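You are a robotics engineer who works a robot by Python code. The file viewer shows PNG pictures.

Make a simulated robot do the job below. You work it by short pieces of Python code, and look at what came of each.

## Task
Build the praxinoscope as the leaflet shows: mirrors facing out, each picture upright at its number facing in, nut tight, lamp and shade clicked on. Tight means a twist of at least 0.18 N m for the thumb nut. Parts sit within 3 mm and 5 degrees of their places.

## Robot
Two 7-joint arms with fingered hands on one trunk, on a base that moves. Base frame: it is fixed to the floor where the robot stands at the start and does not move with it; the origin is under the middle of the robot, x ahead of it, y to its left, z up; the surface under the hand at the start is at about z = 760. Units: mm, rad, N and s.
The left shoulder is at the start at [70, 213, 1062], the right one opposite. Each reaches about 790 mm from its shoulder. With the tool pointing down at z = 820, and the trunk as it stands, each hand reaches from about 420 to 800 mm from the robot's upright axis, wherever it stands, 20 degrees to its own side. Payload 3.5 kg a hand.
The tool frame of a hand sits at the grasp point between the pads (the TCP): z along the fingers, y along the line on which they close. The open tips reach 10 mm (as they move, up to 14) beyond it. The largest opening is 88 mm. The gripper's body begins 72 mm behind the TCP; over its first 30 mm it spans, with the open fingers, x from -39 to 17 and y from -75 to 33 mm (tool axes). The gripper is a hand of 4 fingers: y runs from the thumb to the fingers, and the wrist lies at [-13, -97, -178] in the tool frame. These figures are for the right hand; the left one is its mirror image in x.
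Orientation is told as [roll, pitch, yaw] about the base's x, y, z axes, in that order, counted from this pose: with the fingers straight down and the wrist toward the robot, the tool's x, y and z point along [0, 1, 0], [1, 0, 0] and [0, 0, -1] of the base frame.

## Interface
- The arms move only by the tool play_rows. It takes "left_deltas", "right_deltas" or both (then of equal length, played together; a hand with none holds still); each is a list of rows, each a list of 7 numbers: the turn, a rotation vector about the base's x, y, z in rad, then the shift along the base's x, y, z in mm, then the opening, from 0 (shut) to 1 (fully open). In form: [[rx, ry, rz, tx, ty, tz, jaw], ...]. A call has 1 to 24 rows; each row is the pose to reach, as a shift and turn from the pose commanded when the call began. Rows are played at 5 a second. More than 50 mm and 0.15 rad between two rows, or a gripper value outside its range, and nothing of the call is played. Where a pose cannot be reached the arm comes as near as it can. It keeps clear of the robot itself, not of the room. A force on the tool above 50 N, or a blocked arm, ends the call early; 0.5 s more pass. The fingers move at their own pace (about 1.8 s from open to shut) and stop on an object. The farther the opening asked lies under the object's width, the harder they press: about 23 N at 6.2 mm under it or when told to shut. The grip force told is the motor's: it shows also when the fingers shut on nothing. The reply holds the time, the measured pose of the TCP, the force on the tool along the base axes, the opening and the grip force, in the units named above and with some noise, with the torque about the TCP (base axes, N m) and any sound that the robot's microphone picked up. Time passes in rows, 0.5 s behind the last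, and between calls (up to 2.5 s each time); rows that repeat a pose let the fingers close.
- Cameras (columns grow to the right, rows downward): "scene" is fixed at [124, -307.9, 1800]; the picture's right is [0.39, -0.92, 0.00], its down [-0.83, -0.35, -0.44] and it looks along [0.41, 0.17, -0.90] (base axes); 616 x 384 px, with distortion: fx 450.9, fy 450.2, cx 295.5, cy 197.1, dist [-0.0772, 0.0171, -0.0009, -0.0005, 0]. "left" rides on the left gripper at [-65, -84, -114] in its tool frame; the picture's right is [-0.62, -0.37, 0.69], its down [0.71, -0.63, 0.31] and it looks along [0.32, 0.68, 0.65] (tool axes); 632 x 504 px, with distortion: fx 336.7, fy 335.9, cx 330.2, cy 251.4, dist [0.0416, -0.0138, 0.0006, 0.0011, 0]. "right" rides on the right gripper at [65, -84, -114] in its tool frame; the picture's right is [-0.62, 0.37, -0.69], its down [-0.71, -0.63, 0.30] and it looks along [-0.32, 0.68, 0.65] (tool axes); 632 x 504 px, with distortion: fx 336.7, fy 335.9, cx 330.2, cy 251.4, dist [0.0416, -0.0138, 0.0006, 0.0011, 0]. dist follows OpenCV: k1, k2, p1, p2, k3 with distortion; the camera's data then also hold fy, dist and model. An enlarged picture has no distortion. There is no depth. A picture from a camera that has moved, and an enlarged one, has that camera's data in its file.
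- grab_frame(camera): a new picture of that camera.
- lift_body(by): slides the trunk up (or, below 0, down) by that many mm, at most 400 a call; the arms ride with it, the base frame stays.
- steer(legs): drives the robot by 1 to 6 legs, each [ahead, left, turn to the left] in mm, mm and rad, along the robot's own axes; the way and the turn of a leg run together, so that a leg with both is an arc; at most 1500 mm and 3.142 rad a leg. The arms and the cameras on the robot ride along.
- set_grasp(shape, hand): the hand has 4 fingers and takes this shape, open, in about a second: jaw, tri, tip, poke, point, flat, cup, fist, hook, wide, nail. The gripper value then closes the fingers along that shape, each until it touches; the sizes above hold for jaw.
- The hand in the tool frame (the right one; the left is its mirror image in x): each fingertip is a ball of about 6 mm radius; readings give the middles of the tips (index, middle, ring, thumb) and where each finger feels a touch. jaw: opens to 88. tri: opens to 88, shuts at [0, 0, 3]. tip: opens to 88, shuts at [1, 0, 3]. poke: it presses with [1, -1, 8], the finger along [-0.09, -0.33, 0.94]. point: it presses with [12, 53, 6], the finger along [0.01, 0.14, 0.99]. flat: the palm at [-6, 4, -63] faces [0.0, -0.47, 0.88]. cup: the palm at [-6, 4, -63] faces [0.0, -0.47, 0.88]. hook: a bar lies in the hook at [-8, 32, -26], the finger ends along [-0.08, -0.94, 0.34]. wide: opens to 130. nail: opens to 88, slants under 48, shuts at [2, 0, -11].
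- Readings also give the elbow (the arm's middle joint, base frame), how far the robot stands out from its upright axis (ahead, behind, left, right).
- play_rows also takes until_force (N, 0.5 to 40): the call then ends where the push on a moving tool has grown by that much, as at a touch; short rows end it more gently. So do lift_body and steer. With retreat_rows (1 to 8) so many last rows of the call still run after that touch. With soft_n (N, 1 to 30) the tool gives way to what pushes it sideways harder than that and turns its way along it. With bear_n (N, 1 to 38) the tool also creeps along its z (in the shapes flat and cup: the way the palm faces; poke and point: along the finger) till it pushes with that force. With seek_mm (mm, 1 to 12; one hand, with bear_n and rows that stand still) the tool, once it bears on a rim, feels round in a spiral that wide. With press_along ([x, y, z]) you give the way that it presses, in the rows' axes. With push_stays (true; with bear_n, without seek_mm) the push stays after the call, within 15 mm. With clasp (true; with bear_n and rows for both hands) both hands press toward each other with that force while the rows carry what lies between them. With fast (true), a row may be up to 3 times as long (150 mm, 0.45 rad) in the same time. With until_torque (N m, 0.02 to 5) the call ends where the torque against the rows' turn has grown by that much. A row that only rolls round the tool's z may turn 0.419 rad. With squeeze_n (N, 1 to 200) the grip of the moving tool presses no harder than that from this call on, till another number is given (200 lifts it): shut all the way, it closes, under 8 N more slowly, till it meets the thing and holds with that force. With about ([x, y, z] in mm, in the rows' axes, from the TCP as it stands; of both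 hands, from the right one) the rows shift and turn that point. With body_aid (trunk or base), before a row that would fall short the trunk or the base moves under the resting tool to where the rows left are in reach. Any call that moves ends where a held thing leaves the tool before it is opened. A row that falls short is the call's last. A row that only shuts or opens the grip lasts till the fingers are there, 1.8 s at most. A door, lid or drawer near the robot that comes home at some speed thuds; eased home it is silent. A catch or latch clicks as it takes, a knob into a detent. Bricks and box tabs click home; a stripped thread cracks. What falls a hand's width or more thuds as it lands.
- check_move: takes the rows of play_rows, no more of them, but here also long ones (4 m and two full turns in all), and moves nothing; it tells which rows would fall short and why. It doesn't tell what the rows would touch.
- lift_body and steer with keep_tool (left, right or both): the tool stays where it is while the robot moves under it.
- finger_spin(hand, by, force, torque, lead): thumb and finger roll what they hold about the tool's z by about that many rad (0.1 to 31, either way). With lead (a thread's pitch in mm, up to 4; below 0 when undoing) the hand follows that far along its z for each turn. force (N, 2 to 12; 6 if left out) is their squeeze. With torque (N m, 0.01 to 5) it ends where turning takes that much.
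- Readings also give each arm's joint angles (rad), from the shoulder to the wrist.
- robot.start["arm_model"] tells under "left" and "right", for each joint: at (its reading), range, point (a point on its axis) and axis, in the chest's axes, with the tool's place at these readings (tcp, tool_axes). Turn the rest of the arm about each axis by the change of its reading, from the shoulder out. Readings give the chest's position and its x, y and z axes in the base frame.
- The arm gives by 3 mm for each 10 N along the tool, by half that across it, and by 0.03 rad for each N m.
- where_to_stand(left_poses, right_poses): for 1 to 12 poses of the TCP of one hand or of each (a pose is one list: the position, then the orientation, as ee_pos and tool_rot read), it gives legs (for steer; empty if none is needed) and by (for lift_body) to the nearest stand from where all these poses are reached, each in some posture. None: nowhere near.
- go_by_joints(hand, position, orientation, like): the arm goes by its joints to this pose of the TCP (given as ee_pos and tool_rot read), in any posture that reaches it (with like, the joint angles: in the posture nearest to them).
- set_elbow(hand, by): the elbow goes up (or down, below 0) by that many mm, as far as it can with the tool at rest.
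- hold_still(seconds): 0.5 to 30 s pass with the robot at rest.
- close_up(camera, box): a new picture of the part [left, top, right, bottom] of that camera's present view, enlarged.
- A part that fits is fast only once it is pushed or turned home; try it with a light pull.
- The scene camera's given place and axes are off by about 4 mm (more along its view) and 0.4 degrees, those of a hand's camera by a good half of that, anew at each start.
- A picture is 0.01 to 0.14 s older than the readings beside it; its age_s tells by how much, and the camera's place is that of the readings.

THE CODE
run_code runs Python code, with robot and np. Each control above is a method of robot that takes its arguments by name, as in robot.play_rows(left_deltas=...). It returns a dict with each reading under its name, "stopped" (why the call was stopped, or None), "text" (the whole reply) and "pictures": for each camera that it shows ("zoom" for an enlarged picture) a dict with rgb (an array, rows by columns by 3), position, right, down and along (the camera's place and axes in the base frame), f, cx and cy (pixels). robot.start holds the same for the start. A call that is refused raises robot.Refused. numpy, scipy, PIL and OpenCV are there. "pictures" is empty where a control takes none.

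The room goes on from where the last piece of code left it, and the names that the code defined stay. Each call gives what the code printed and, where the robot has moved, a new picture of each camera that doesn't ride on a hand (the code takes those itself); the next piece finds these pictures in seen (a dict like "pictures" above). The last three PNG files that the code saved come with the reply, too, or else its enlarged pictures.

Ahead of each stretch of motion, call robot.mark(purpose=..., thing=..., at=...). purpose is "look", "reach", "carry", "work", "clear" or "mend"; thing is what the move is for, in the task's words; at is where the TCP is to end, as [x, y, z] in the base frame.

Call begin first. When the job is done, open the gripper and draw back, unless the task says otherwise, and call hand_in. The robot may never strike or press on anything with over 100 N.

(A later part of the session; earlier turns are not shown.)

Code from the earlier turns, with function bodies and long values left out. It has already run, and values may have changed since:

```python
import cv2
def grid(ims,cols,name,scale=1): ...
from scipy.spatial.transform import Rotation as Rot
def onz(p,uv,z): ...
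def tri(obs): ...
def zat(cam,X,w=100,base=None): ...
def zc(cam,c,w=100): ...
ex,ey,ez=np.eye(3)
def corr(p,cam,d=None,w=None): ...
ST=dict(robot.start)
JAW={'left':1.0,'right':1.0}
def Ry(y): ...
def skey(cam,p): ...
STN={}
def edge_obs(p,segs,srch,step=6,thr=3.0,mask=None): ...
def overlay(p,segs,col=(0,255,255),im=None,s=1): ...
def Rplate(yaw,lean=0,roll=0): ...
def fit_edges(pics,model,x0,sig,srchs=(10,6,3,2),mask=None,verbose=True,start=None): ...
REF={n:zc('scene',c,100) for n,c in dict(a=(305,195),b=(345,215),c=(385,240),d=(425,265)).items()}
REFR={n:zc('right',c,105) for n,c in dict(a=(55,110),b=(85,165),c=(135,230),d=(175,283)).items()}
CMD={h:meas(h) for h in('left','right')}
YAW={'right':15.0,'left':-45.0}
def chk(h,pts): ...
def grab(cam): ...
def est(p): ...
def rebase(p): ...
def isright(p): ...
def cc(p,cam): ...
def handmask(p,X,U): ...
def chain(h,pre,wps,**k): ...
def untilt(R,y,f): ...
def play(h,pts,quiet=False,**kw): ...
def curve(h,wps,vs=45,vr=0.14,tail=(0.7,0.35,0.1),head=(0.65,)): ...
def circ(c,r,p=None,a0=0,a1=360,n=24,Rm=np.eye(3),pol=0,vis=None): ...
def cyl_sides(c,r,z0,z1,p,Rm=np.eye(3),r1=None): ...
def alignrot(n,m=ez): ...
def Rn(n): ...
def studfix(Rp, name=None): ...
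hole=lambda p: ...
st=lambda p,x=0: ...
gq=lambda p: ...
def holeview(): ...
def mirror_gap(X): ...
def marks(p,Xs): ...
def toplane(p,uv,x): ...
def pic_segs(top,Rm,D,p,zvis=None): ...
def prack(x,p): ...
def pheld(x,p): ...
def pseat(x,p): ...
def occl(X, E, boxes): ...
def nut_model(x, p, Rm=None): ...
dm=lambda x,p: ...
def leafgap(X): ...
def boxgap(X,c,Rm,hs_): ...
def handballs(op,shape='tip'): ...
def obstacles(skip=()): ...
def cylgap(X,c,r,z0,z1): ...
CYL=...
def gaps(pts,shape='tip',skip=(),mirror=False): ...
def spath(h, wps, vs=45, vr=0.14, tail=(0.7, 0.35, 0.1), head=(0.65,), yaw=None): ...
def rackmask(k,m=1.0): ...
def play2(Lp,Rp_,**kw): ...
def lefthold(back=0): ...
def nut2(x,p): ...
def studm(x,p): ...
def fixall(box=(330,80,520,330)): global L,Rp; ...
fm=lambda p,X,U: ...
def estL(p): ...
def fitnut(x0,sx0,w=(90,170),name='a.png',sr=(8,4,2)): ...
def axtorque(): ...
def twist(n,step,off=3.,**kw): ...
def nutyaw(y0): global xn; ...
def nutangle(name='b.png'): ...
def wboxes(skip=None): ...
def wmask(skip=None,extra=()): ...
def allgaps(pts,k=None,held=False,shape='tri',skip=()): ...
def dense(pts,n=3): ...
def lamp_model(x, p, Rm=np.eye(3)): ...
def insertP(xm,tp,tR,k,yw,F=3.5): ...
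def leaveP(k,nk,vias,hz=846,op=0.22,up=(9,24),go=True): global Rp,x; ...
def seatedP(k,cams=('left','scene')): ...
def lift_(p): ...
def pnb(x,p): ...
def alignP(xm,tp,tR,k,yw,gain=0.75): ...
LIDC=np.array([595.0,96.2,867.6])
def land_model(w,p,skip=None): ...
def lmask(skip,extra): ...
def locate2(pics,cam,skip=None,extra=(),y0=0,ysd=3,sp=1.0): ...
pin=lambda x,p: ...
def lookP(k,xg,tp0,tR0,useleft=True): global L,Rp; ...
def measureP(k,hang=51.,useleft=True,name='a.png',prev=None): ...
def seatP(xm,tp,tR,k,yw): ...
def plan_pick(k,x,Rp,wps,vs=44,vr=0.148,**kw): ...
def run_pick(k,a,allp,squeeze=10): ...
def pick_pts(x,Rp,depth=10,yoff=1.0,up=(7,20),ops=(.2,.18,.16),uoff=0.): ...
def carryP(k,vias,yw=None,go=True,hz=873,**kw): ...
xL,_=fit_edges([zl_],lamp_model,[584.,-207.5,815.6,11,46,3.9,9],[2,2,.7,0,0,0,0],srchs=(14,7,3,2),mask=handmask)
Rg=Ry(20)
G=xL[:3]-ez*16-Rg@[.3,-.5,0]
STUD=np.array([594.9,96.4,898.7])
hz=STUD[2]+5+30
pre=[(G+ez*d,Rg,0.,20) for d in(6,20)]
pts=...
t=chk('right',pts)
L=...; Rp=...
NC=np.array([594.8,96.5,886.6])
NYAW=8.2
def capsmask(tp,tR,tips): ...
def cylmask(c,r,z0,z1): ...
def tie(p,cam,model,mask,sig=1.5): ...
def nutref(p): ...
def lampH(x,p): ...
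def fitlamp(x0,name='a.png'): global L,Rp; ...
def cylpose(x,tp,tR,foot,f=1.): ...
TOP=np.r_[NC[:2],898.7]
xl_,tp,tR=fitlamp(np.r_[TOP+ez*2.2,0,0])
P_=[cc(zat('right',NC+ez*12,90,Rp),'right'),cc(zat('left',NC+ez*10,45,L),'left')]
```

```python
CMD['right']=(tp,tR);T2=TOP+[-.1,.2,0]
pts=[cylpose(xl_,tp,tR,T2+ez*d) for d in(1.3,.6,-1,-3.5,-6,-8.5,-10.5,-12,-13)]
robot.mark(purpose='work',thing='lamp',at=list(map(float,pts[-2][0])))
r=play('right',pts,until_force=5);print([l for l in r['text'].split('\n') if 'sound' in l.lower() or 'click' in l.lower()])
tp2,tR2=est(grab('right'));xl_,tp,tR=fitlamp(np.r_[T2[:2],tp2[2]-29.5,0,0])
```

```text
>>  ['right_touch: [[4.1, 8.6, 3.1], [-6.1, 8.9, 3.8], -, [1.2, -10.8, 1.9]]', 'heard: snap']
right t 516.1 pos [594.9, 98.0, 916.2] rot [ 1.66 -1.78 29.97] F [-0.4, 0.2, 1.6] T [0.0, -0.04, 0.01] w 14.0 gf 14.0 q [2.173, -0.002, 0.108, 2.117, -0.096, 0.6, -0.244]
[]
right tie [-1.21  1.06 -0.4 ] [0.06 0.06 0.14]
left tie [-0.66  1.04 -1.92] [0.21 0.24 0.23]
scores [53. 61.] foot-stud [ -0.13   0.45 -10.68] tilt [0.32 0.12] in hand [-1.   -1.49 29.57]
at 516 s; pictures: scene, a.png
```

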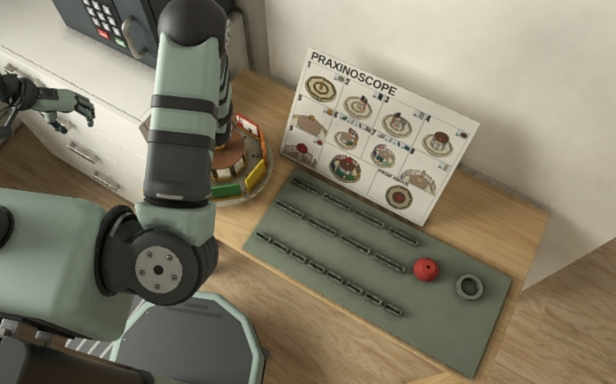

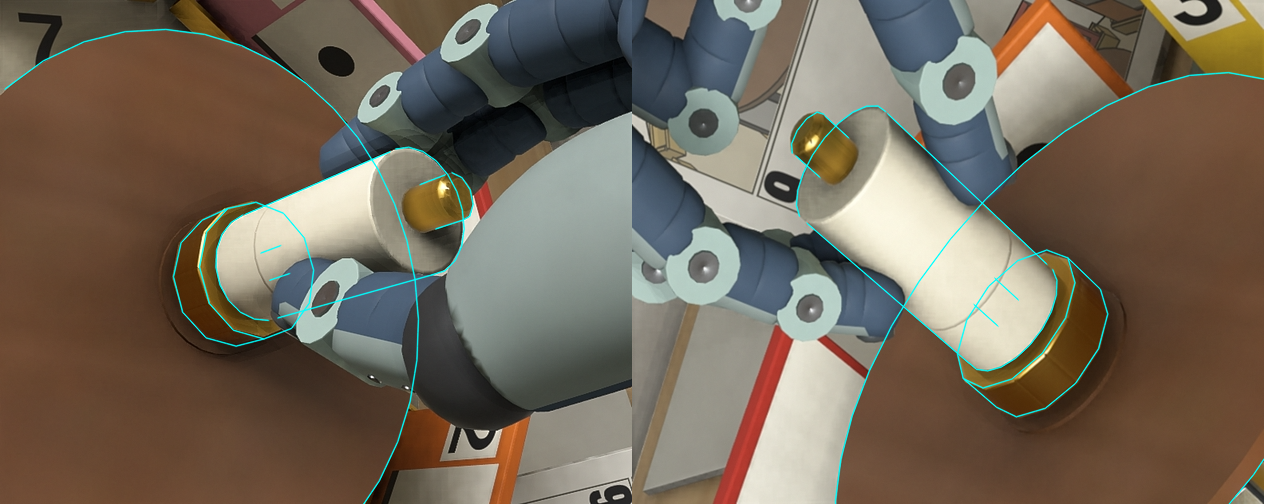

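```python
p0,Rs=CMD['right']
robot.mark(purpose='work',thing='lamp (light pull)',at=list(map(float,p0+2*ez)))
r=play('right',[(p0+ez*d,Rs,0.,30) for d in(.7,1.2,1.7,2.2,2.6)],until_force=4)
xl2_,tp,tR=fitlamp(xl_)
```

```text
>>  ['right_touch: [[6.5, 8.8, 3.8], [-4.7, 9.4, 4.1], -, [1.2, -11.0, 2.1]]']
right t 517.3 pos [595.0, 97.6, 916.6] rot [ 1.72 -1.78 30.08] F [-1.2, 1.5, -1.7] T [-0.02, -0.02, -0.02] w 13.8 gf 13.8 q [2.176, -0.002, 0.106, 2.121, -0.096, 0.599, -0.244]
right tie [-0.33  0.07  0.41] [0.07 0.06 0.16]
left tie [-0.81  1.08 -1.82] [0.2  0.23 0.22]
scores [51 62] foot-stud [ -0.18   0.39 -10.97] tilt [0.39 0.21] in hand [-0.66 -1.24 30.25]
at 517 s; pictures: scene, a.png
```

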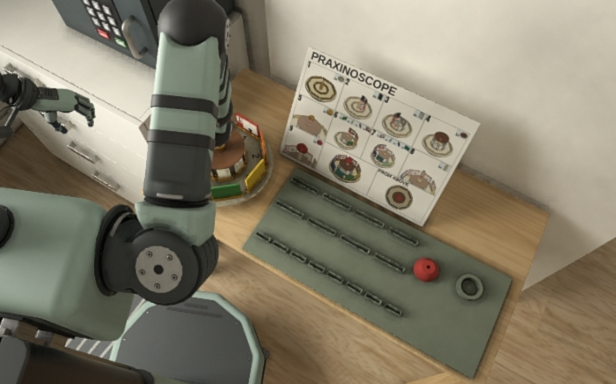

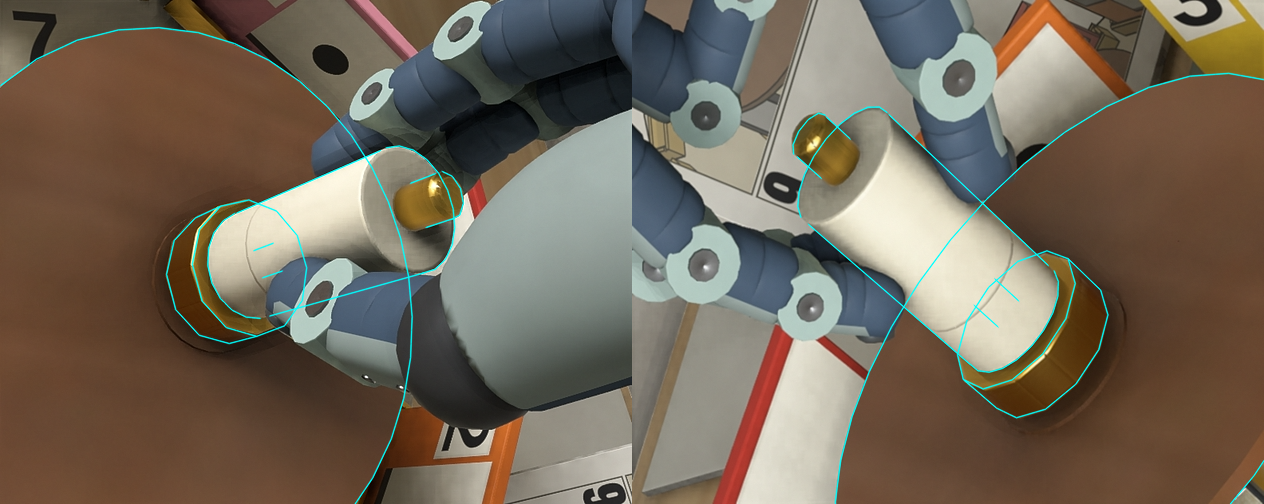

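```python
LB=np.r_[NC[:2],887.9];CYL['lamp']=(LB,11,887,934);CYL['peg']=(LB,4,933,943)
CMD['right']=(tp,tR);p0,Rs=CMD['right'];y=30
pre=[(p0,Rs,.36,y),(p0+ez*10,untilt(Rs,y,.4),.4,y),(p0+ez*30,untilt(Rs,y,.8),.45,y)]
pts=chain('right',pre,[((592,70,962),29,.5),((560,-200,930),24,.75),((530,-440,858),20,.9),((527.5,-466.5,832),20,.9)],vs=47)
print(len(pts),chk('right',pts),allgaps(dense(pts[1:])))
robot.mark(purpose='clear',thing='lamp',at=list(map(float,pre[-1][0])))
r=play('right',pts[:1],quiet=True)
robot.mark(purpose='reach',thing='shade',at=[527.5,-466.5,779.])
r=play('right',pts[1:])
Rp=grab('right');SC=np.array([527.5,-466.5,782]);zr=cc(zat('right',SC,200,Rp),'right');zs=cc(REF['d'],'scene')
grid([zr['rgb'],zs['rgb'],REFR['d']['rgb']],3,'b.png')
```

```text
18 every row is in reach {'lamp': 5.4, 'peg': 12.7}
right t 523.2 pos [527.2, -466.7, 832.5] rot [-0.29  0.11 19.65] F [0.2, 0.3, 0.6] T [0.0, 0.0, 0.01] w 78.9 gf 0.1 q [2.456, 1.482, -0.801, 1.091, -0.641, -0.463, -1.272]
at 523 s; pictures: scene, b.png
```

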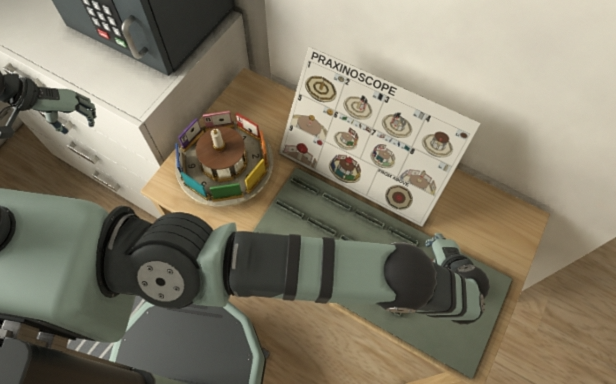

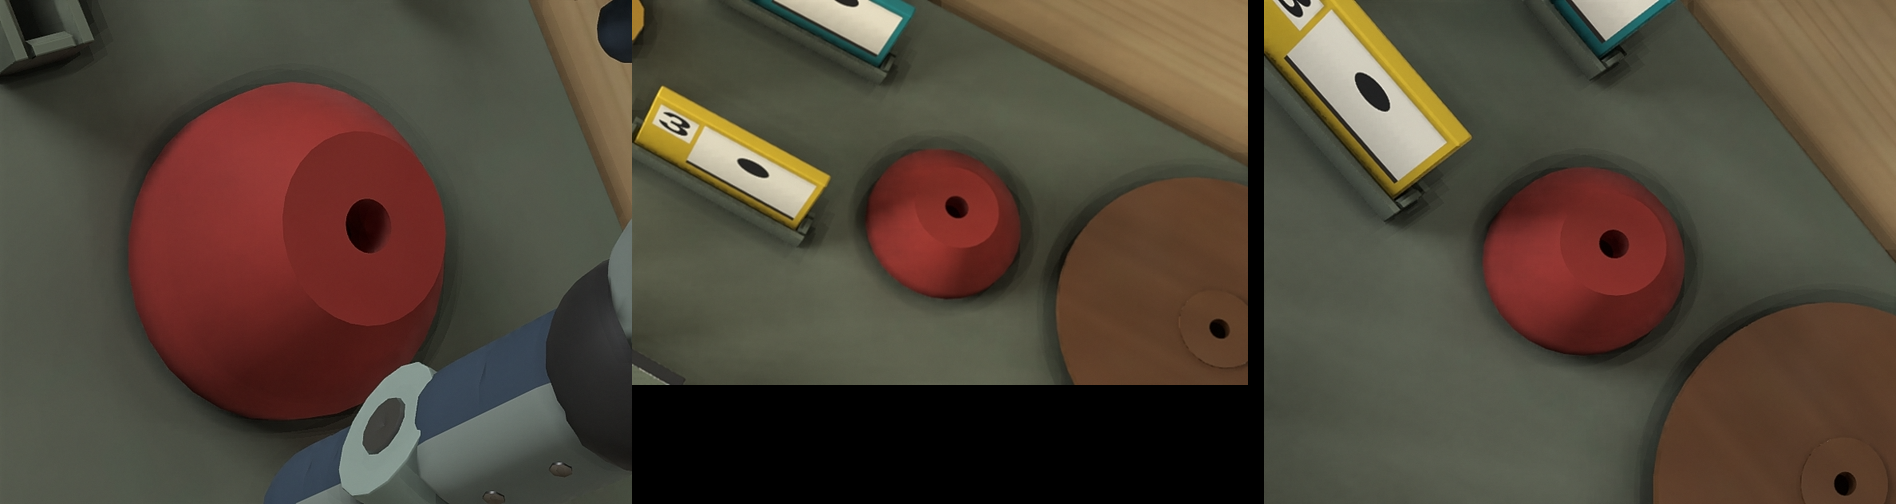

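```python
import inspect
Rp=grab('right');tp,tR=est(Rp);print(tp,CMD['right'][0],ST['right_fingertips'] if 'right_fingertips' in ST else None)
SH=np.array([527.5,-466.5,796.6])
zr=zat('right',SH-ez*14,260,Rp)
print(REF['d'].keys() if isinstance(REF['d'],dict) else type(REF['d']))
print(REFR['d'].keys() if isinstance(REFR['d'],dict) else type(REFR['d']))
grid([zr['rgb'],REF['d']['rgb'],REFR['d']['rgb'],Rp['rgb']],2,'a.png')
```

```text
[ 527.64 -467.56  832.56] [ 527.5 -466.5  832. ] [[8.0, 46.9, 3.0], [-7.5, 44.6, 3.1], [-20.9, -6.5, -47.2], [0.7, -46.4, 3.5]]
dict_keys(['position', 'right', 'down', 'along', 'f', 'cx', 'cy', 'age_s', 'rgb'])
dict_keys(['position', 'right', 'down', 'along', 'f', 'cx', 'cy', 'age_s', 'rgb'])
at 523 s; pictures: a.png
```

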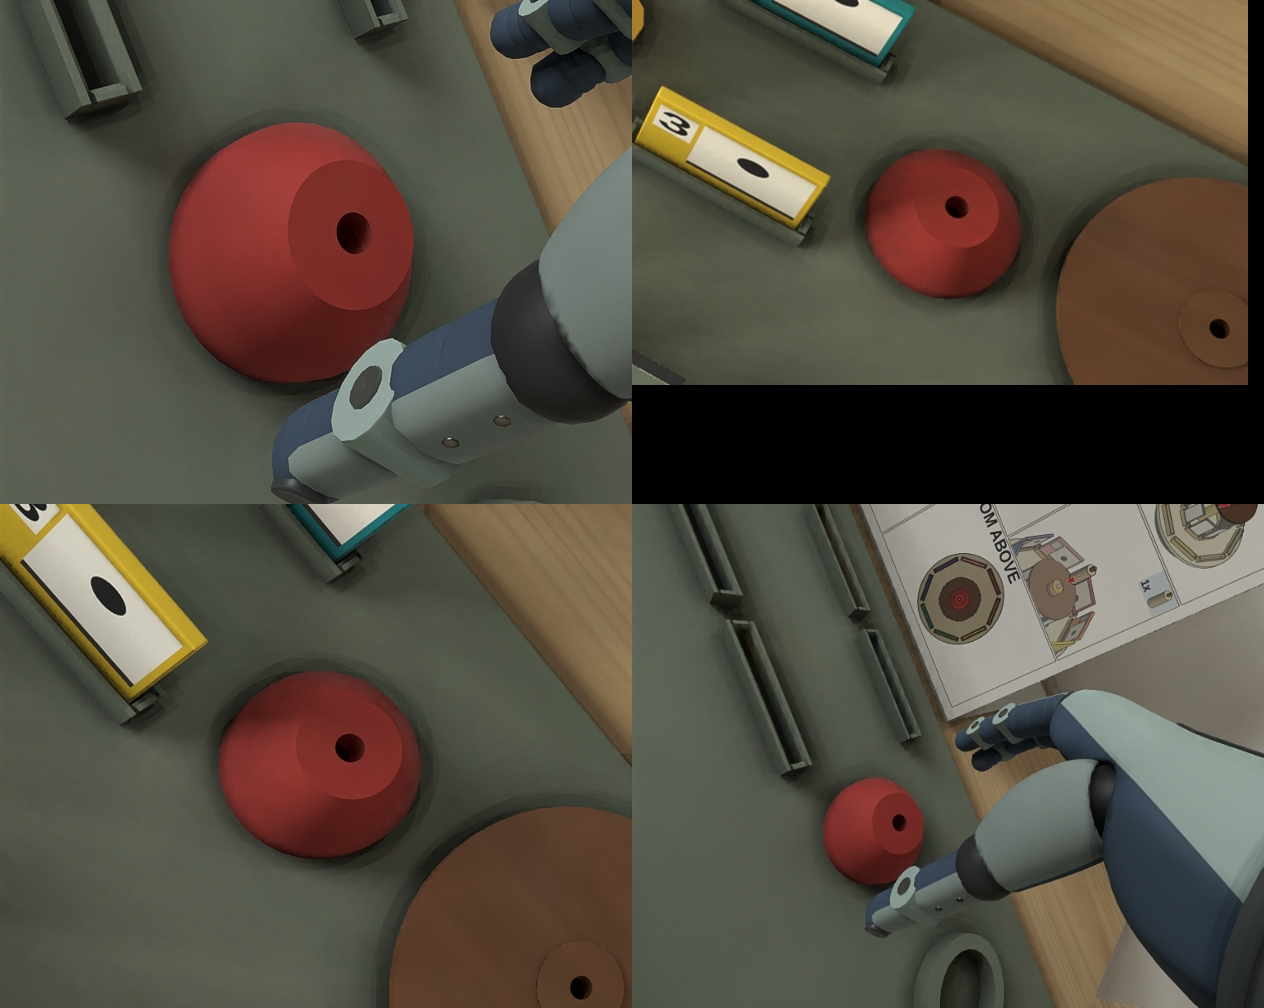

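```python
z1=zc('right',[560,55],140);z2=zc('right',[450,90],160)
Sc=grab('scene')
def shade_model(x,p,Rm=np.eye(3)):
    # top centre, top radius, hole radius, height, bottom radius, rim height
    c=x[:3];z=Rm[:,2]
    return circ(c,x[3],p,n=24,Rm=Rm)+circ(c,x[4],p,n=10,Rm=Rm)+circ(c-z*x[5],x[6],p,n=36,Rm=Rm,vis='near')+circ(c-z*(x[5]-x[7]),x[6],p,n=36,Rm=Rm,vis='far')
fm=capsmask(tp,tR,ST['right_fingertips']);mk=lambda p,X,U:(fm(p,X,U)|handmask(p,X,U)) if p.get('cam')=='right' and p is P_[0] else np.zeros(len(X),bool)
P_=[cc(zr,'right'),REF['d'],REFR['d']]
grid([overlay(p,shade_model(np.r_[SH,16,4.2,28,30,8],p)) for p in P_]+[z1['rgb'],z2['rgb'],Sc['rgb']],3,'a.png')
```

```text
at 523 s; pictures: a.png
```

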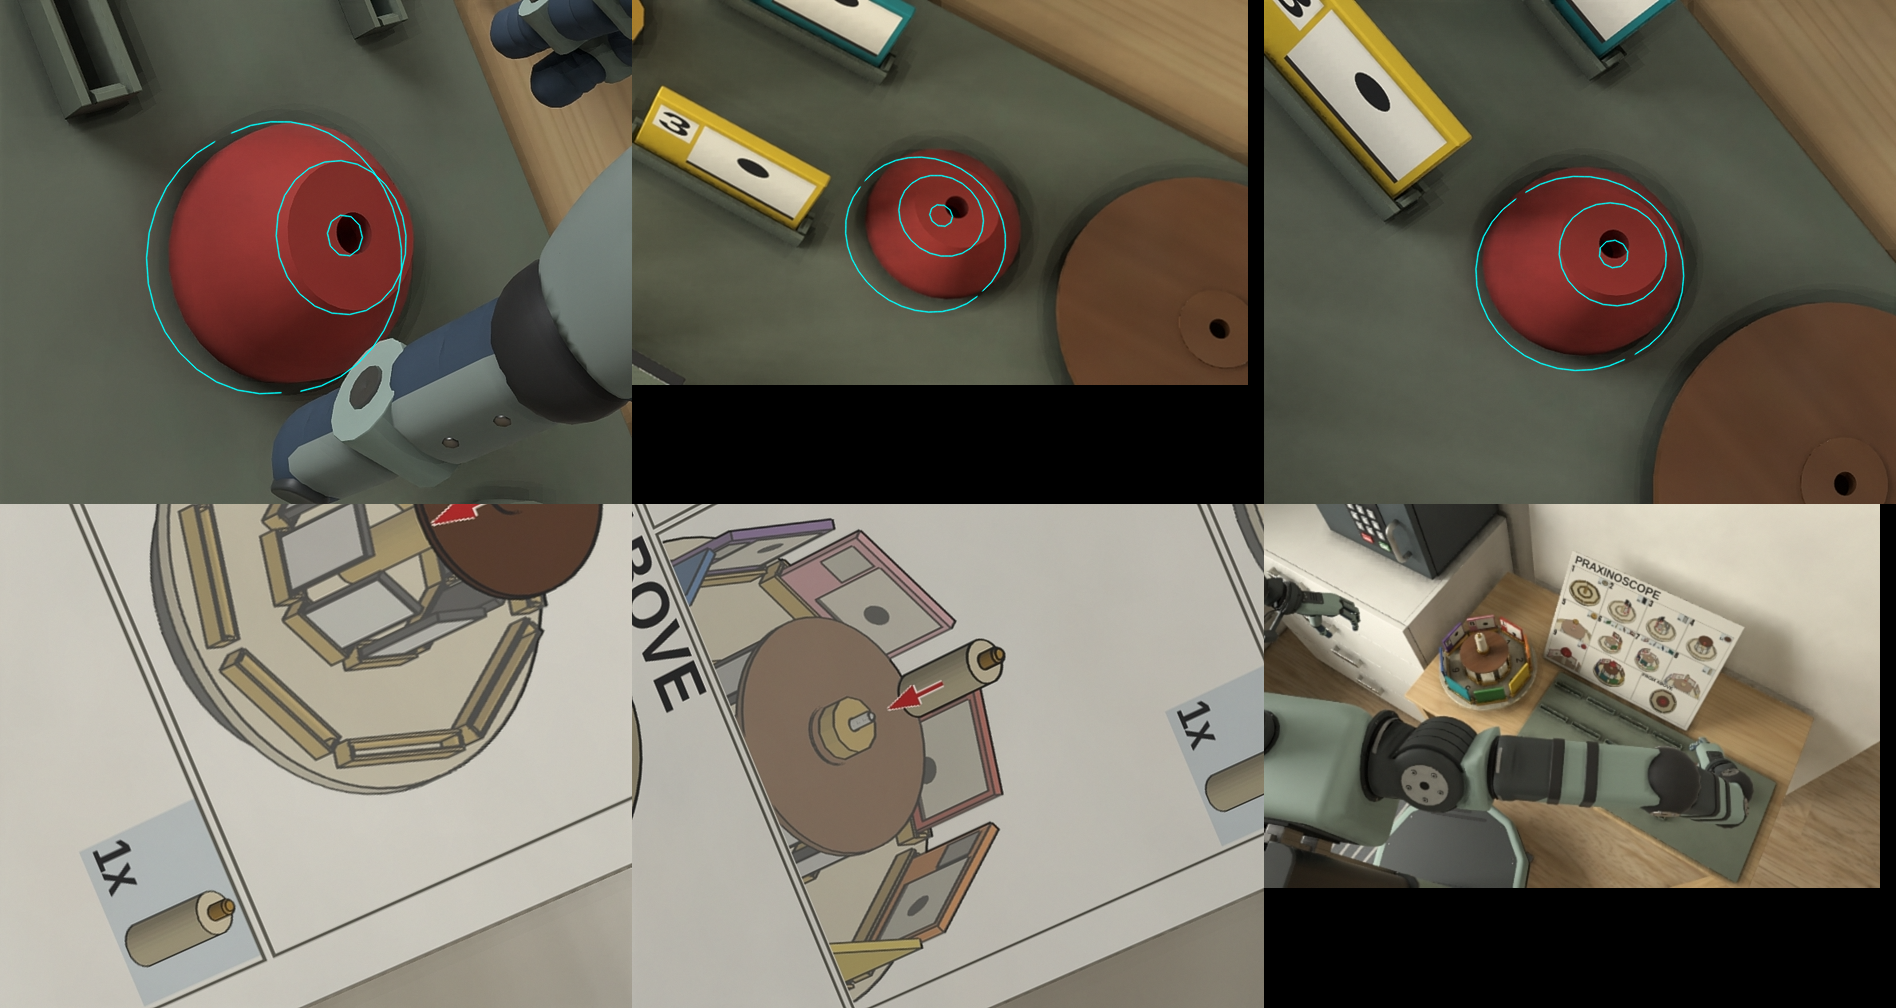

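```python
z1=zc('scene',[305,160],100);z2=zc('scene',[330,150],100)
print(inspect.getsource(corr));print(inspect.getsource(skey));print(list(STN.items())[:6])
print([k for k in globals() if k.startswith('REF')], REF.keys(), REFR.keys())
grid([cv2.resize(z1['rgb'],None,fx=1.5,fy=1.5,interpolation=cv2.INTER_CUBIC),cv2.resize(z2['rgb'],None,fx=1.5,fy=1.5,interpolation=cv2.INTER_CUBIC)],2,'a.png')
import glob;print(sorted(glob.glob('*.png')))
```

```text
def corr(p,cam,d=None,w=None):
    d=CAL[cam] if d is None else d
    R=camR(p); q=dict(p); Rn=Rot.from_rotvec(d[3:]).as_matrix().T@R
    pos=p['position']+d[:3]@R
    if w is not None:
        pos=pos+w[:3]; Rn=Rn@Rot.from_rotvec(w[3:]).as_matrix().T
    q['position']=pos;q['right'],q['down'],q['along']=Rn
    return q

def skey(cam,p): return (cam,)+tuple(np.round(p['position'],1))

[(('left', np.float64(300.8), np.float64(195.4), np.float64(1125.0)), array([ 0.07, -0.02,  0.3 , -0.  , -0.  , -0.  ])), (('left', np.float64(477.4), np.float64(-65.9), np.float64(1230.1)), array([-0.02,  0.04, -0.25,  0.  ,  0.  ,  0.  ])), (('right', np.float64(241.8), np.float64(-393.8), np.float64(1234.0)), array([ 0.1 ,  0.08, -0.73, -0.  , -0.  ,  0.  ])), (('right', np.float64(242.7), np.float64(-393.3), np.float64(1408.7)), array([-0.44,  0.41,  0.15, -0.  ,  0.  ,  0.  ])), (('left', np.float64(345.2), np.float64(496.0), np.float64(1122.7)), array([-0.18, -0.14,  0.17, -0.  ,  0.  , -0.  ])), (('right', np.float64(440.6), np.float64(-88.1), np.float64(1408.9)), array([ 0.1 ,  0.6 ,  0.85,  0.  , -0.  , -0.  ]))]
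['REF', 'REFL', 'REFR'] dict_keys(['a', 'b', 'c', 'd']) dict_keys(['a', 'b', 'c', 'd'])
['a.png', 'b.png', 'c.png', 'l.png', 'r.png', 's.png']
at 523 s; pictures: a.png
```

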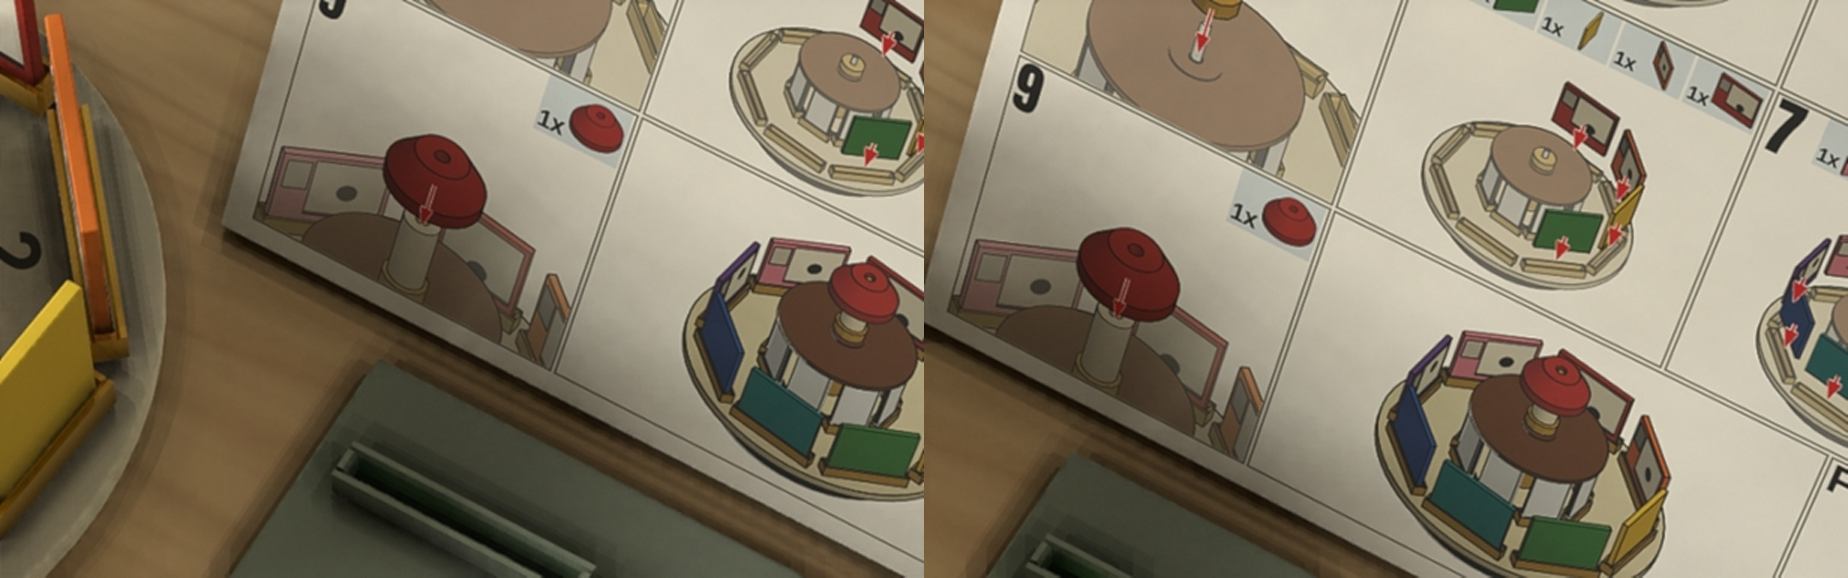

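```python
P_=[cc(zr,'right'),cc(REF['d'],'scene'),cc(REFR['d'],'right')]
print([ (skey(c,p) in STN) for p,c in((zr,'right'),(REF['d'],'scene'),(REFR['d'],'right'))])
holes=[(353.5,232.5),(955.5-632,206.5),(349.5,747.5-504)]
X=tri(list(zip(P_,holes))) if False else None
```

```text
[False, True, True]
at 523 s; pictures: none, as the robot has not moved
```

```python
X,res=tri(list(zip(P_,holes)));print(X,res)
print(tri(list(zip(P_[1:],holes[1:]))))
def shade_model(x,p,Rm=np.eye(3)):
    c=x[:3];z=Rm[:,2]
    return circ(c,x[3],p,n=24,Rm=Rm)+circ(c,x[4],p,n=10,Rm=Rm)+circ(c-z*x[5],x[6],p,n=36,Rm=Rm,vis='near')+circ(c-z*(x[5]-x[7]),x[6],p,n=36,Rm=Rm,vis='far')
def mk(p,X,U):
    if np.allclose(p['position'],P_[0]['position']): return fm(p,X,U)
    return np.zeros(len(X),bool)
outs=[]
for i,p in enumerate(P_):
    c=onz(p,holes[i],X[2]);c=np.array(c).ravel()
    x,sd=fit_edges([p],shade_model,np.r_[c,15,4.2,24,28,6],[2,2,0,3,1,6,4,5],srchs=(16,10,6,3,2),mask=mk)
    outs.append(overlay(p,shade_model(x,p),s=1.5) if False else overlay(p,shade_model(x,p)))
    print('bottom z',x[2]-x[5])
grid(outs,3,'a.png')
```

```text
[ 524.04 -465.9   804.57] [0.39454333361484, 0.19954845074877092, 0.5815153490478179]
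(array([ 527.13, -467.08,  797.15]), [0.2657819264516632, 0.2657819264513291])
fit [ 524.32 -465.62  804.57   15.01    4.17   24.43   27.16    8.57] sd [0.06 0.05 0.05 0.08 0.32 0.1  0.48] n 140 med 0.06
bottom z 780.1432958842122
fit [ 524.09 -466.03  804.57   15.82    4.25   25.73   28.63    8.82] sd [0.14 0.1  0.14 0.14 0.79 0.19 1.25] n 117 med 0.06
bottom z 778.8451691041115
fit [ 523.86 -466.49  804.57   15.71    4.34   25.6    28.44    8.97] sd [0.11 0.08 0.11 0.11 0.58 0.16 0.92] n 114 med 0.05
bottom z 778.978389766645
at 523 s; pictures: a.png
```

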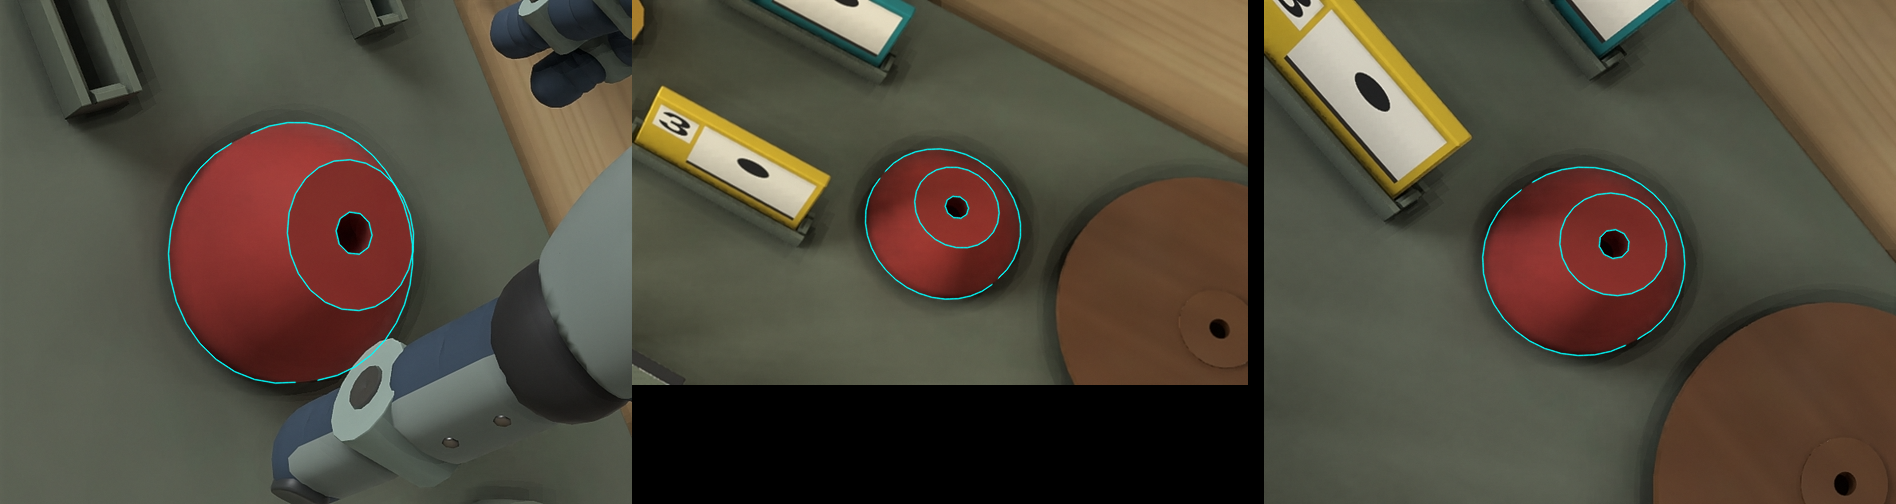

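```python
for i in (1,2):
    p=P_[i];c=np.array(onz(p,holes[i],795.3)).ravel()
    x,sd=fit_edges([p],shade_model,np.r_[c,16,4.3,26,29,9],[2,2,0,3,1,6,4,5],srchs=(10,6,3,2),mask=mk)
p=P_[0];c=np.array(onz(p,holes[0],795.3)).ravel()
x,sd=fit_edges([p],shade_model,np.r_[c,16,4.3,26,29,9],[2,2,0,3,1,6,4,5],srchs=(10,6,3,2),mask=mk)
x,sd=fit_edges([p],shade_model,np.r_[c,16,4.3,26,29,9],[2,2,3,0,1,0,0,5],srchs=(10,6,3,2),mask=mk)
xs=x.copy()
print(est(Rp)[0],ST['right_ee_pos'] if 'right_ee_pos' in ST else list(ST.keys()))
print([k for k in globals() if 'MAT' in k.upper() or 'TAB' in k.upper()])
```

```text
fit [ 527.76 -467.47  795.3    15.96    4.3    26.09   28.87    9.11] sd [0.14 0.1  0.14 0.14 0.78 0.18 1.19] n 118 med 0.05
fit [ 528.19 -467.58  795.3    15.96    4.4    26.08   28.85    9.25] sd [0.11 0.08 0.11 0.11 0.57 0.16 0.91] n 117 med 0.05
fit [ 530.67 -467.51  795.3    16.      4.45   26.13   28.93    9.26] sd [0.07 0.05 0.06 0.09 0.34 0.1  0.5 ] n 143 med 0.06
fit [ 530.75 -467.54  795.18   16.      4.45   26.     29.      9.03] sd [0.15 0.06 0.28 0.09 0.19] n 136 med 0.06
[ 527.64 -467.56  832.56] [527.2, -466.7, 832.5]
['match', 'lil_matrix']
at 523 s; pictures: none, as the robot has not moved
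```

```python
rebase(Rp);y=YAW['right'];p0,R0=CMD['right']
print(Rot.from_matrix(R0@Ry(y).T).as_rotvec(degrees=True))
G=np.array([xs[0],xs[1],779.3])-Ry(y)@np.array([0.3,-0.3,0])
robot.mark(purpose='reach',thing='shade',at=[float(v) for v in G])
pts=[(p0+(G-p0)*[a,a,b],Ry(y),j,y) for a,b,j in((0.5,0.22,0.88),(0.9,0.52,0.85),(1,0.76,0.83),(1,0.9,0.82))]
r=play('right',pts,quiet=True)
r=play('right',[(G+ez*2,Ry(y),0.82,y),(G,Ry(y),0.82,y)],until_force=3)
print(ST['right_fingertips'])
Rp=grab('right');tp,tR=est(Rp);fm=capsmask(tp,tR,ST['right_fingertips'])
z_=cc(zat('right',xs[:3]-ez*12,330,Rp),'right')
x,sd=fit_edges([z_],shade_model,xs,[2,2,2,0,0,0,0,0],srchs=(16,10,6,3,2),mask=fm)
print(tp,'top in hand',tR.T@(x[:3]-tp))
grid([overlay(z_,shade_model(x,z_)),Rp['rgb']],2,'a.png')
```

```text
[  0.   0. -20.]
Traceback (most recent call last):
  File "code211", line 6, in <module>
    r=play('right',pts,quiet=True)
  File "code58", line 14, in play
    part=pts[i:i+m];r=upd(robot.play_rows(**{h+'_deltas':torows(h,part)},**kw));JAW[h]=part[-1][2]
                          ~~~~~~~~~~~~~~~^^^^^^^^^^^^^^^^^^^^^^^^^^^^^^^^^^^^^
Refused: row 1 steps farther than a row can; nothing moved
at 523 s; pictures: scene
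```

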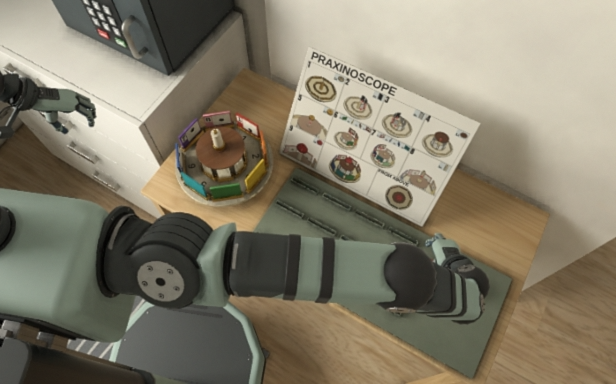

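```python
R0=np.array([[0,1,0],[1,0,0],[0,0,-1.]])
import dis,types
mine={'X','res','c','p','x','G','mk','fm','holes','outs','z1','z2','Sc','SH','P_','y','p0','xs','f','sd','i','pts','zr','tp','tR','z_','r'}
def gl(code):
    s={i.argval for i in dis.get_instructions(code) if i.opname=='LOAD_GLOBAL'}
    for k in code.co_consts:
        if isinstance(k,types.CodeType): s|=gl(k)
    return s
for n,fn in list(globals().items()):
    if isinstance(fn,types.FunctionType) and fn.__globals__ is globals():
        u=gl(fn.__code__)&mine
        if u: print(n,u)
print(Rot.from_matrix(CMD['right'][1]@Ry(20).T).as_rotvec(degrees=True),JAW)
```

```text
Rl {'tR'}
toplane {'tp', 'tR'}
leaveP {'x'}
carryP {'x'}
mk {'fm', 'P_'}
[-0.17  0.19 -0.33] {'left': 0.5, 'right': 0.9}
at 523 s; pictures: none, as the robot has not moved
```

```python
y=20.;p0=CMD['right'][0]
G=np.array([xs[0],xs[1],779.3])-Ry(y)@np.array([0.3,-0.3,0])
robot.mark(purpose='reach',thing='shade',at=[float(v) for v in G])
pts=[(p0+(G-p0)*[a,a,b],Ry(y),j,y) for a,b,j in((0.5,0.22,0.88),(0.9,0.52,0.85),(1,0.76,0.83),(1,0.9,0.82))]
r=play('right',pts,quiet=True)
r=play('right',[(G+ez*2,Ry(y),0.82,y),(G,Ry(y),0.82,y)],until_force=3)
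print(ST['right_fingertips'])
Rp=grab('right');tp,tR=est(Rp);fm=capsmask(tp,tR,ST['right_fingertips'])
z_=cc(zat('right',xs[:3]-ez*12,330,Rp),'right')
x,sd=fit_edges([z_],shade_model,xs,[2,2,2,0,0,0,0,0],srchs=(16,10,6,3,2),mask=fm)
print(tp,'top in hand',tR.T@(x[:3]-tp))
grid([overlay(z_,shade_model(x,z_)),Rp['rgb']],2,'a.png')
```

```text
right t 525.3 pos [531.5, -466.4, 779.2] rot [-0.06 -0.29 20.23] F [0.6, -0.2, -0.1] T [-0.03, 0.04, -0.02] w 72.7 gf 0.0 q [2.686, 1.731, -0.634, 0.937, -0.204, -0.604, -1.667]
[[6.8, 41.9, 4.0], [-6.8, 42.8, 2.9], [-21.0, -6.6, -45.5], [0.2, -43.1, 3.4]]
fit [ 530.63 -466.85  794.89   16.      4.45   26.     29.      9.03] sd [0.17 0.07 0.21] n 97 med 0.05
[ 531.93 -466.11  779.41] top in hand [ -0.24  -1.39 -15.49]
at 525 s; pictures: scene, a.png
```

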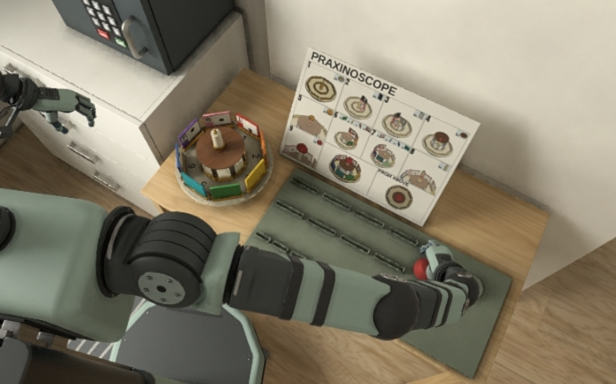

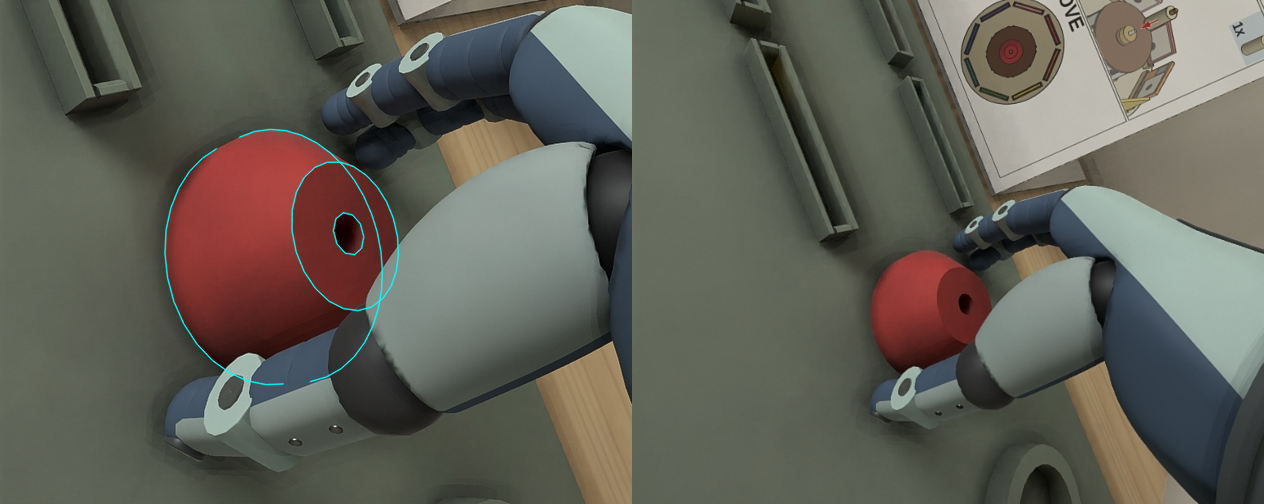

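```python
r=play('right',[(G-ez*0.3,Ry(y),0.,y)]*2,squeeze_n=12)
print(ST['right_fingertips'],ST.get('right_touch'))
Rp=grab('right');tp,tR=est(Rp);fm=capsmask(tp,tR,ST['right_fingertips'])
SD=xs[3:].copy()
def shadeH(x,p):
    Rm=Rplate(0,x[3],x[4]);c=x[:3];z=Rm[:,2]
    S=circ(c,16,p,n=24,Rm=Rm)+circ(c,4.45,p,n=10,Rm=Rm)+circ(c-z*26,29,p,n=36,Rm=Rm,vis='near')
    # far rim edge only where the cone does not hide it
    v=p['position']-c;el=np.arctan2(v@z,np.linalg.norm(v-z*(v@z)))
    far=circ(c-z*17,29,p,n=36,Rm=Rm,vis='far');vh=v-z*(v@z);vh/=np.linalg.norm(vh)
    for i,s in enumerate(far):
        if s is None: continue
        m=(s[0]+s[1])/2;u=m-(c-z*17);u/=np.linalg.norm(u);n=u*17+z*13
        if n@(p['position']-m)<0: far[i]=None
    return S+far
z_=cc(zat('right',xs[:3]-ez*12,330,Rp),'right')
x,sd=fit_edges([z_],shadeH,np.r_[x[:3],0,0],[2,2,2,4,4],srchs=(16,10,6,3,2),mask=fm)
print(tp,'top in hand',tR.T@(x[:3]-tp))
grid([overlay(z_,shadeH(x,z_)),Rp['rgb']],2,'a.png')
```

```text
>>  ['right_touch: [[5.2, 29.2, 2.2], [-7.0, 27.6, 4.0], -, [0.2, -28.6, 3.2]]']
right t 527.0 pos [531.3, -466.6, 778.9] rot [-0.06 -0.29 20.23] F [-0.1, 0.3, 0.4] T [-0.03, 0.04, 0.01] w 52.5 gf 12.3 q [2.688, 1.733, -0.635, 0.935, -0.202, -0.606, -1.669]
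[[7.3, 31.8, 3.0], [-7.0, 32.0, 3.8], [-21.6, -6.4, -48.1], [0.4, -32.5, 3.6]] [[5.2, 29.2, 2.2], [-7.0, 27.6, 4.0], None, [0.2, -28.6, 3.2]]
fit [ 531.59 -466.78  795.06   -0.3     0.28] sd [0.23 0.08 0.27 0.29 0.3 ] n 95 med 0.07
[ 531.63 -466.36  779.13] top in hand [ -0.38  -0.1  -15.93]
at 527 s; pictures: scene, a.png
```

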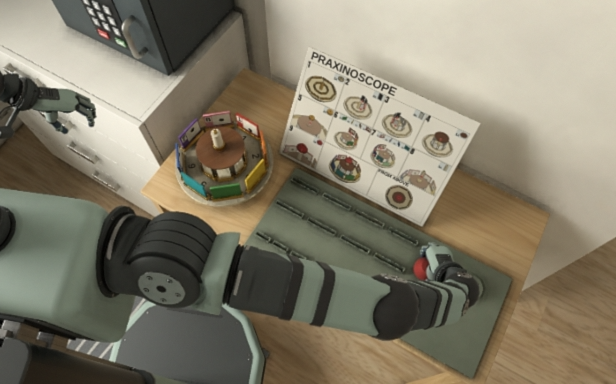

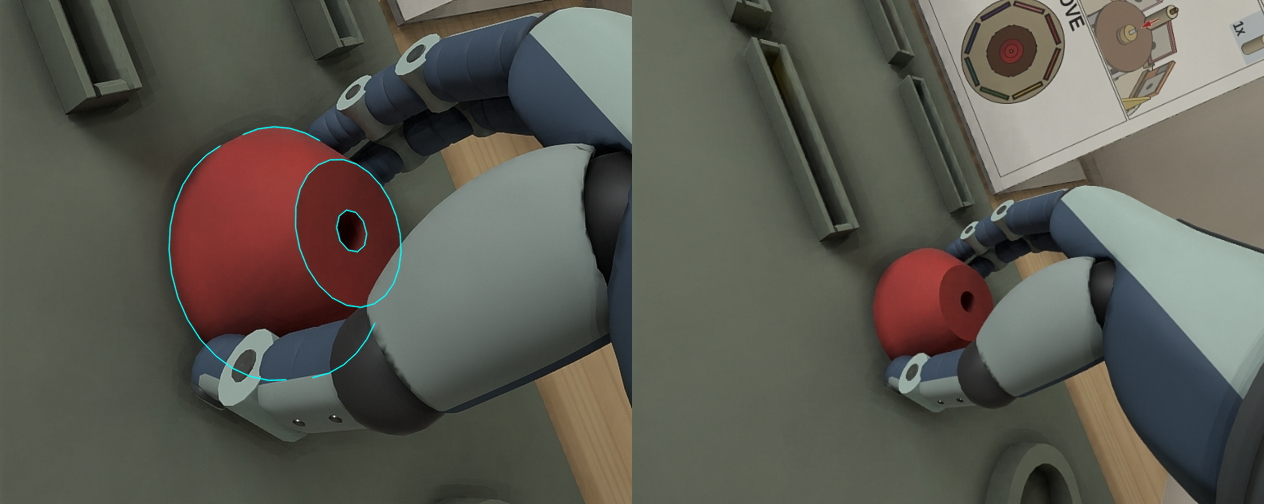

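```python
print(CYL)
HS=tR.T@(x[:3]-tp)
T1=np.r_[NC[:2],966.]
pts=curve('right',[(G+[0,0,30],20,0),(G+[-5,60,110],21,0),([540,-150,965],26,0),(T1+[-8,-50,12],29.5,0),(T1,30,0)],vs=42,head=(0.2,0.45,0.75))
print(len(pts));print(allgaps(dense(pts)));chk('right',pts)
```

```text
{'lamp': (array([594.8,  96.5, 887.9]), 11, 887, 934), 'lid': (array([594.6,  96.8, 897.5]), 60, 805, 873), 'stud': (array([594.6,  96.8, 897.5]), 3, 870, 899), 'shade': (array([ 527.5, -466.5]), 31, 769, 797), 'nut': (array([594.6,  96.8, 897.5]), 14.2, 872, 887), 'wheel': (array([594.6,  96.8, 897.5]), 116, 796, 816), 'peg': (array([594.8,  96.5, 887.9]), 4, 933, 943)}
20
{'shade': -7.5, 'peg': 14.0}
at 527 s; pictures: scene
```

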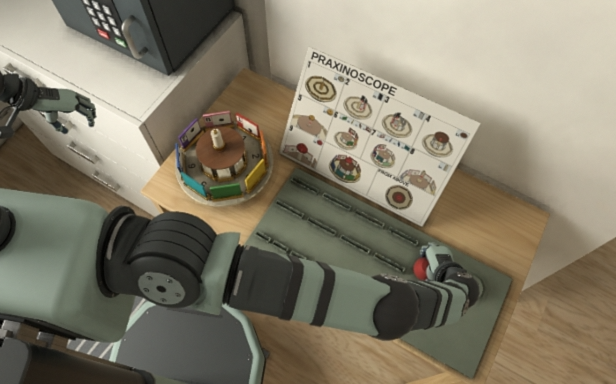

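```python
CYL.pop('shade')
print(chk('right',pts))
D_=dense(pts)
print('leaf',min(leafgap(q[0]+np.array([np.cos(a)*42,np.sin(a)*42,dz])) for q in D_ for a in np.linspace(0,6.28,16) for dz in(-10,0,30)))
print(allgaps([(p_,R_,0.6,y_) for p_,R_,_,y_ in D_]))
print(np.array([q[0] for q in pts]).round(0))
```

```text
every row is in reach
leaf 47.52768222990413
Traceback (most recent call last):
  File "code217", line 5, in <module>
    print(allgaps([(p_,R_,0.6,y_) for p_,R_,_,y_ in D_]))
                                      ^^^^^^^^^^
ValueError: not enough values to unpack (expected 4, got 3)
at 527 s; pictures: scene
```

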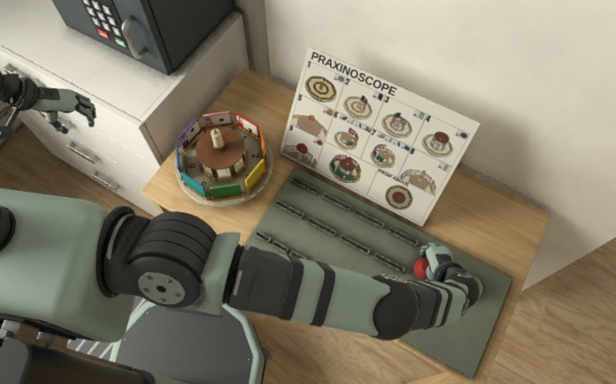

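```python
print(allgaps([(q[0],q[1],0.6) for q in D_]))
print(np.array([q[0] for q in pts]).round(0))
def inhand(prev):
    Rp=grab('right');tp,tR=est(Rp);fm=capsmask(tp,tR,ST['right_fingertips']);c=tp+tR@prev
    z_=cc(zat('right',c-ez*12,330,Rp),'right')
    x,sd=fit_edges([z_],shadeH,np.r_[c,0,0],[2,2,2,4,4],srchs=(16,10,6,3,2),mask=fm)
    h=tR.T@(x[:3]-tp);print('top in hand',h);return h,x,z_,Rp
robot.mark(purpose='carry',thing='shade',at=[float(v) for v in T1])
r=play('right',pts[:3])
h,x,z_,Rp=inhand(HS)
if r['stopped'] is None and np.linalg.norm(h-HS)<1.5 and np.abs(x[3:]).max()<4:
    r=play('right',pts[3:]);h,x,z_,Rp=inhand(h)
L=grab('left')
grid([overlay(z_,shadeH(x,z_)),Rp['rgb'],zat('left',NC+ez*50,130,L)['rgb']],3,'a.png')
```

```text
{}
[[ 531. -468.  787.]
 [ 531. -468.  805.]
 [ 530. -461.  834.]
 [ 528. -437.  865.]
 [ 526. -406.  890.]
 [ 527. -371.  909.]
 [ 528. -334.  924.]
 [ 530. -296.  936.]
 [ 532. -258.  946.]
 [ 534. -219.  955.]
 [ 537. -180.  961.]
 [ 541. -140.  966.]
 [ 548. -101.  970.]
 [ 558.  -63.  973.]
 [ 569.  -25.  976.]
 [ 580.   14.  978.]
 [ 588.   53.  978.]
 [ 592.   80.  971.]
 [ 594.   93.  967.]
 [ 595.   96.  966.]]
  >>  ['right_touch: [[6.9, 27.8, 3.2], [-7.1, 27.0, 2.1], -, [-0.4, -27.7, 3.0]]']
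right t 528.3 pos [530.0, -459.0, 834.5] rot [-0.06 -0.29 20.11] F [-0.7, -0.3, 0.0] T [-0.02, 0.0, 0.02] w 50.7 gf 12.0 q [2.368, 1.457, -0.749, 1.121, -0.679, -0.429, -1.253]
fit [ 528.42 -459.92  847.74   -0.81   -0.81] sd [0.24 0.08 0.28 0.31 0.32] n 85 med 0.05
top in hand [ -0.26  -0.43 -16.  ]
  >>  ['right_touch: [[5.8, 28.2, 4.4], [-7.1, 28.0, 3.6], -, [-0.2, -28.1, 2.8]]']
right t 532.9 pos [594.4, 97.7, 966.0] rot [-0.29 -0.52 30.25] F [0.4, -0.5, 0.1] T [0.05, 0.01, 0.06] w 50.1 gf 12.6 q [2.36, -0.161, 0.038, 2.18, -0.159, 0.483, -0.124]
fit [594.56  96.69 982.03  -1.31  -0.9 ] sd [0.23 0.07 0.27 0.28 0.29] n 96 med 0.06
top in hand [ -0.42   0.04 -16.04]
at 533 s; pictures: scene, a.png
```

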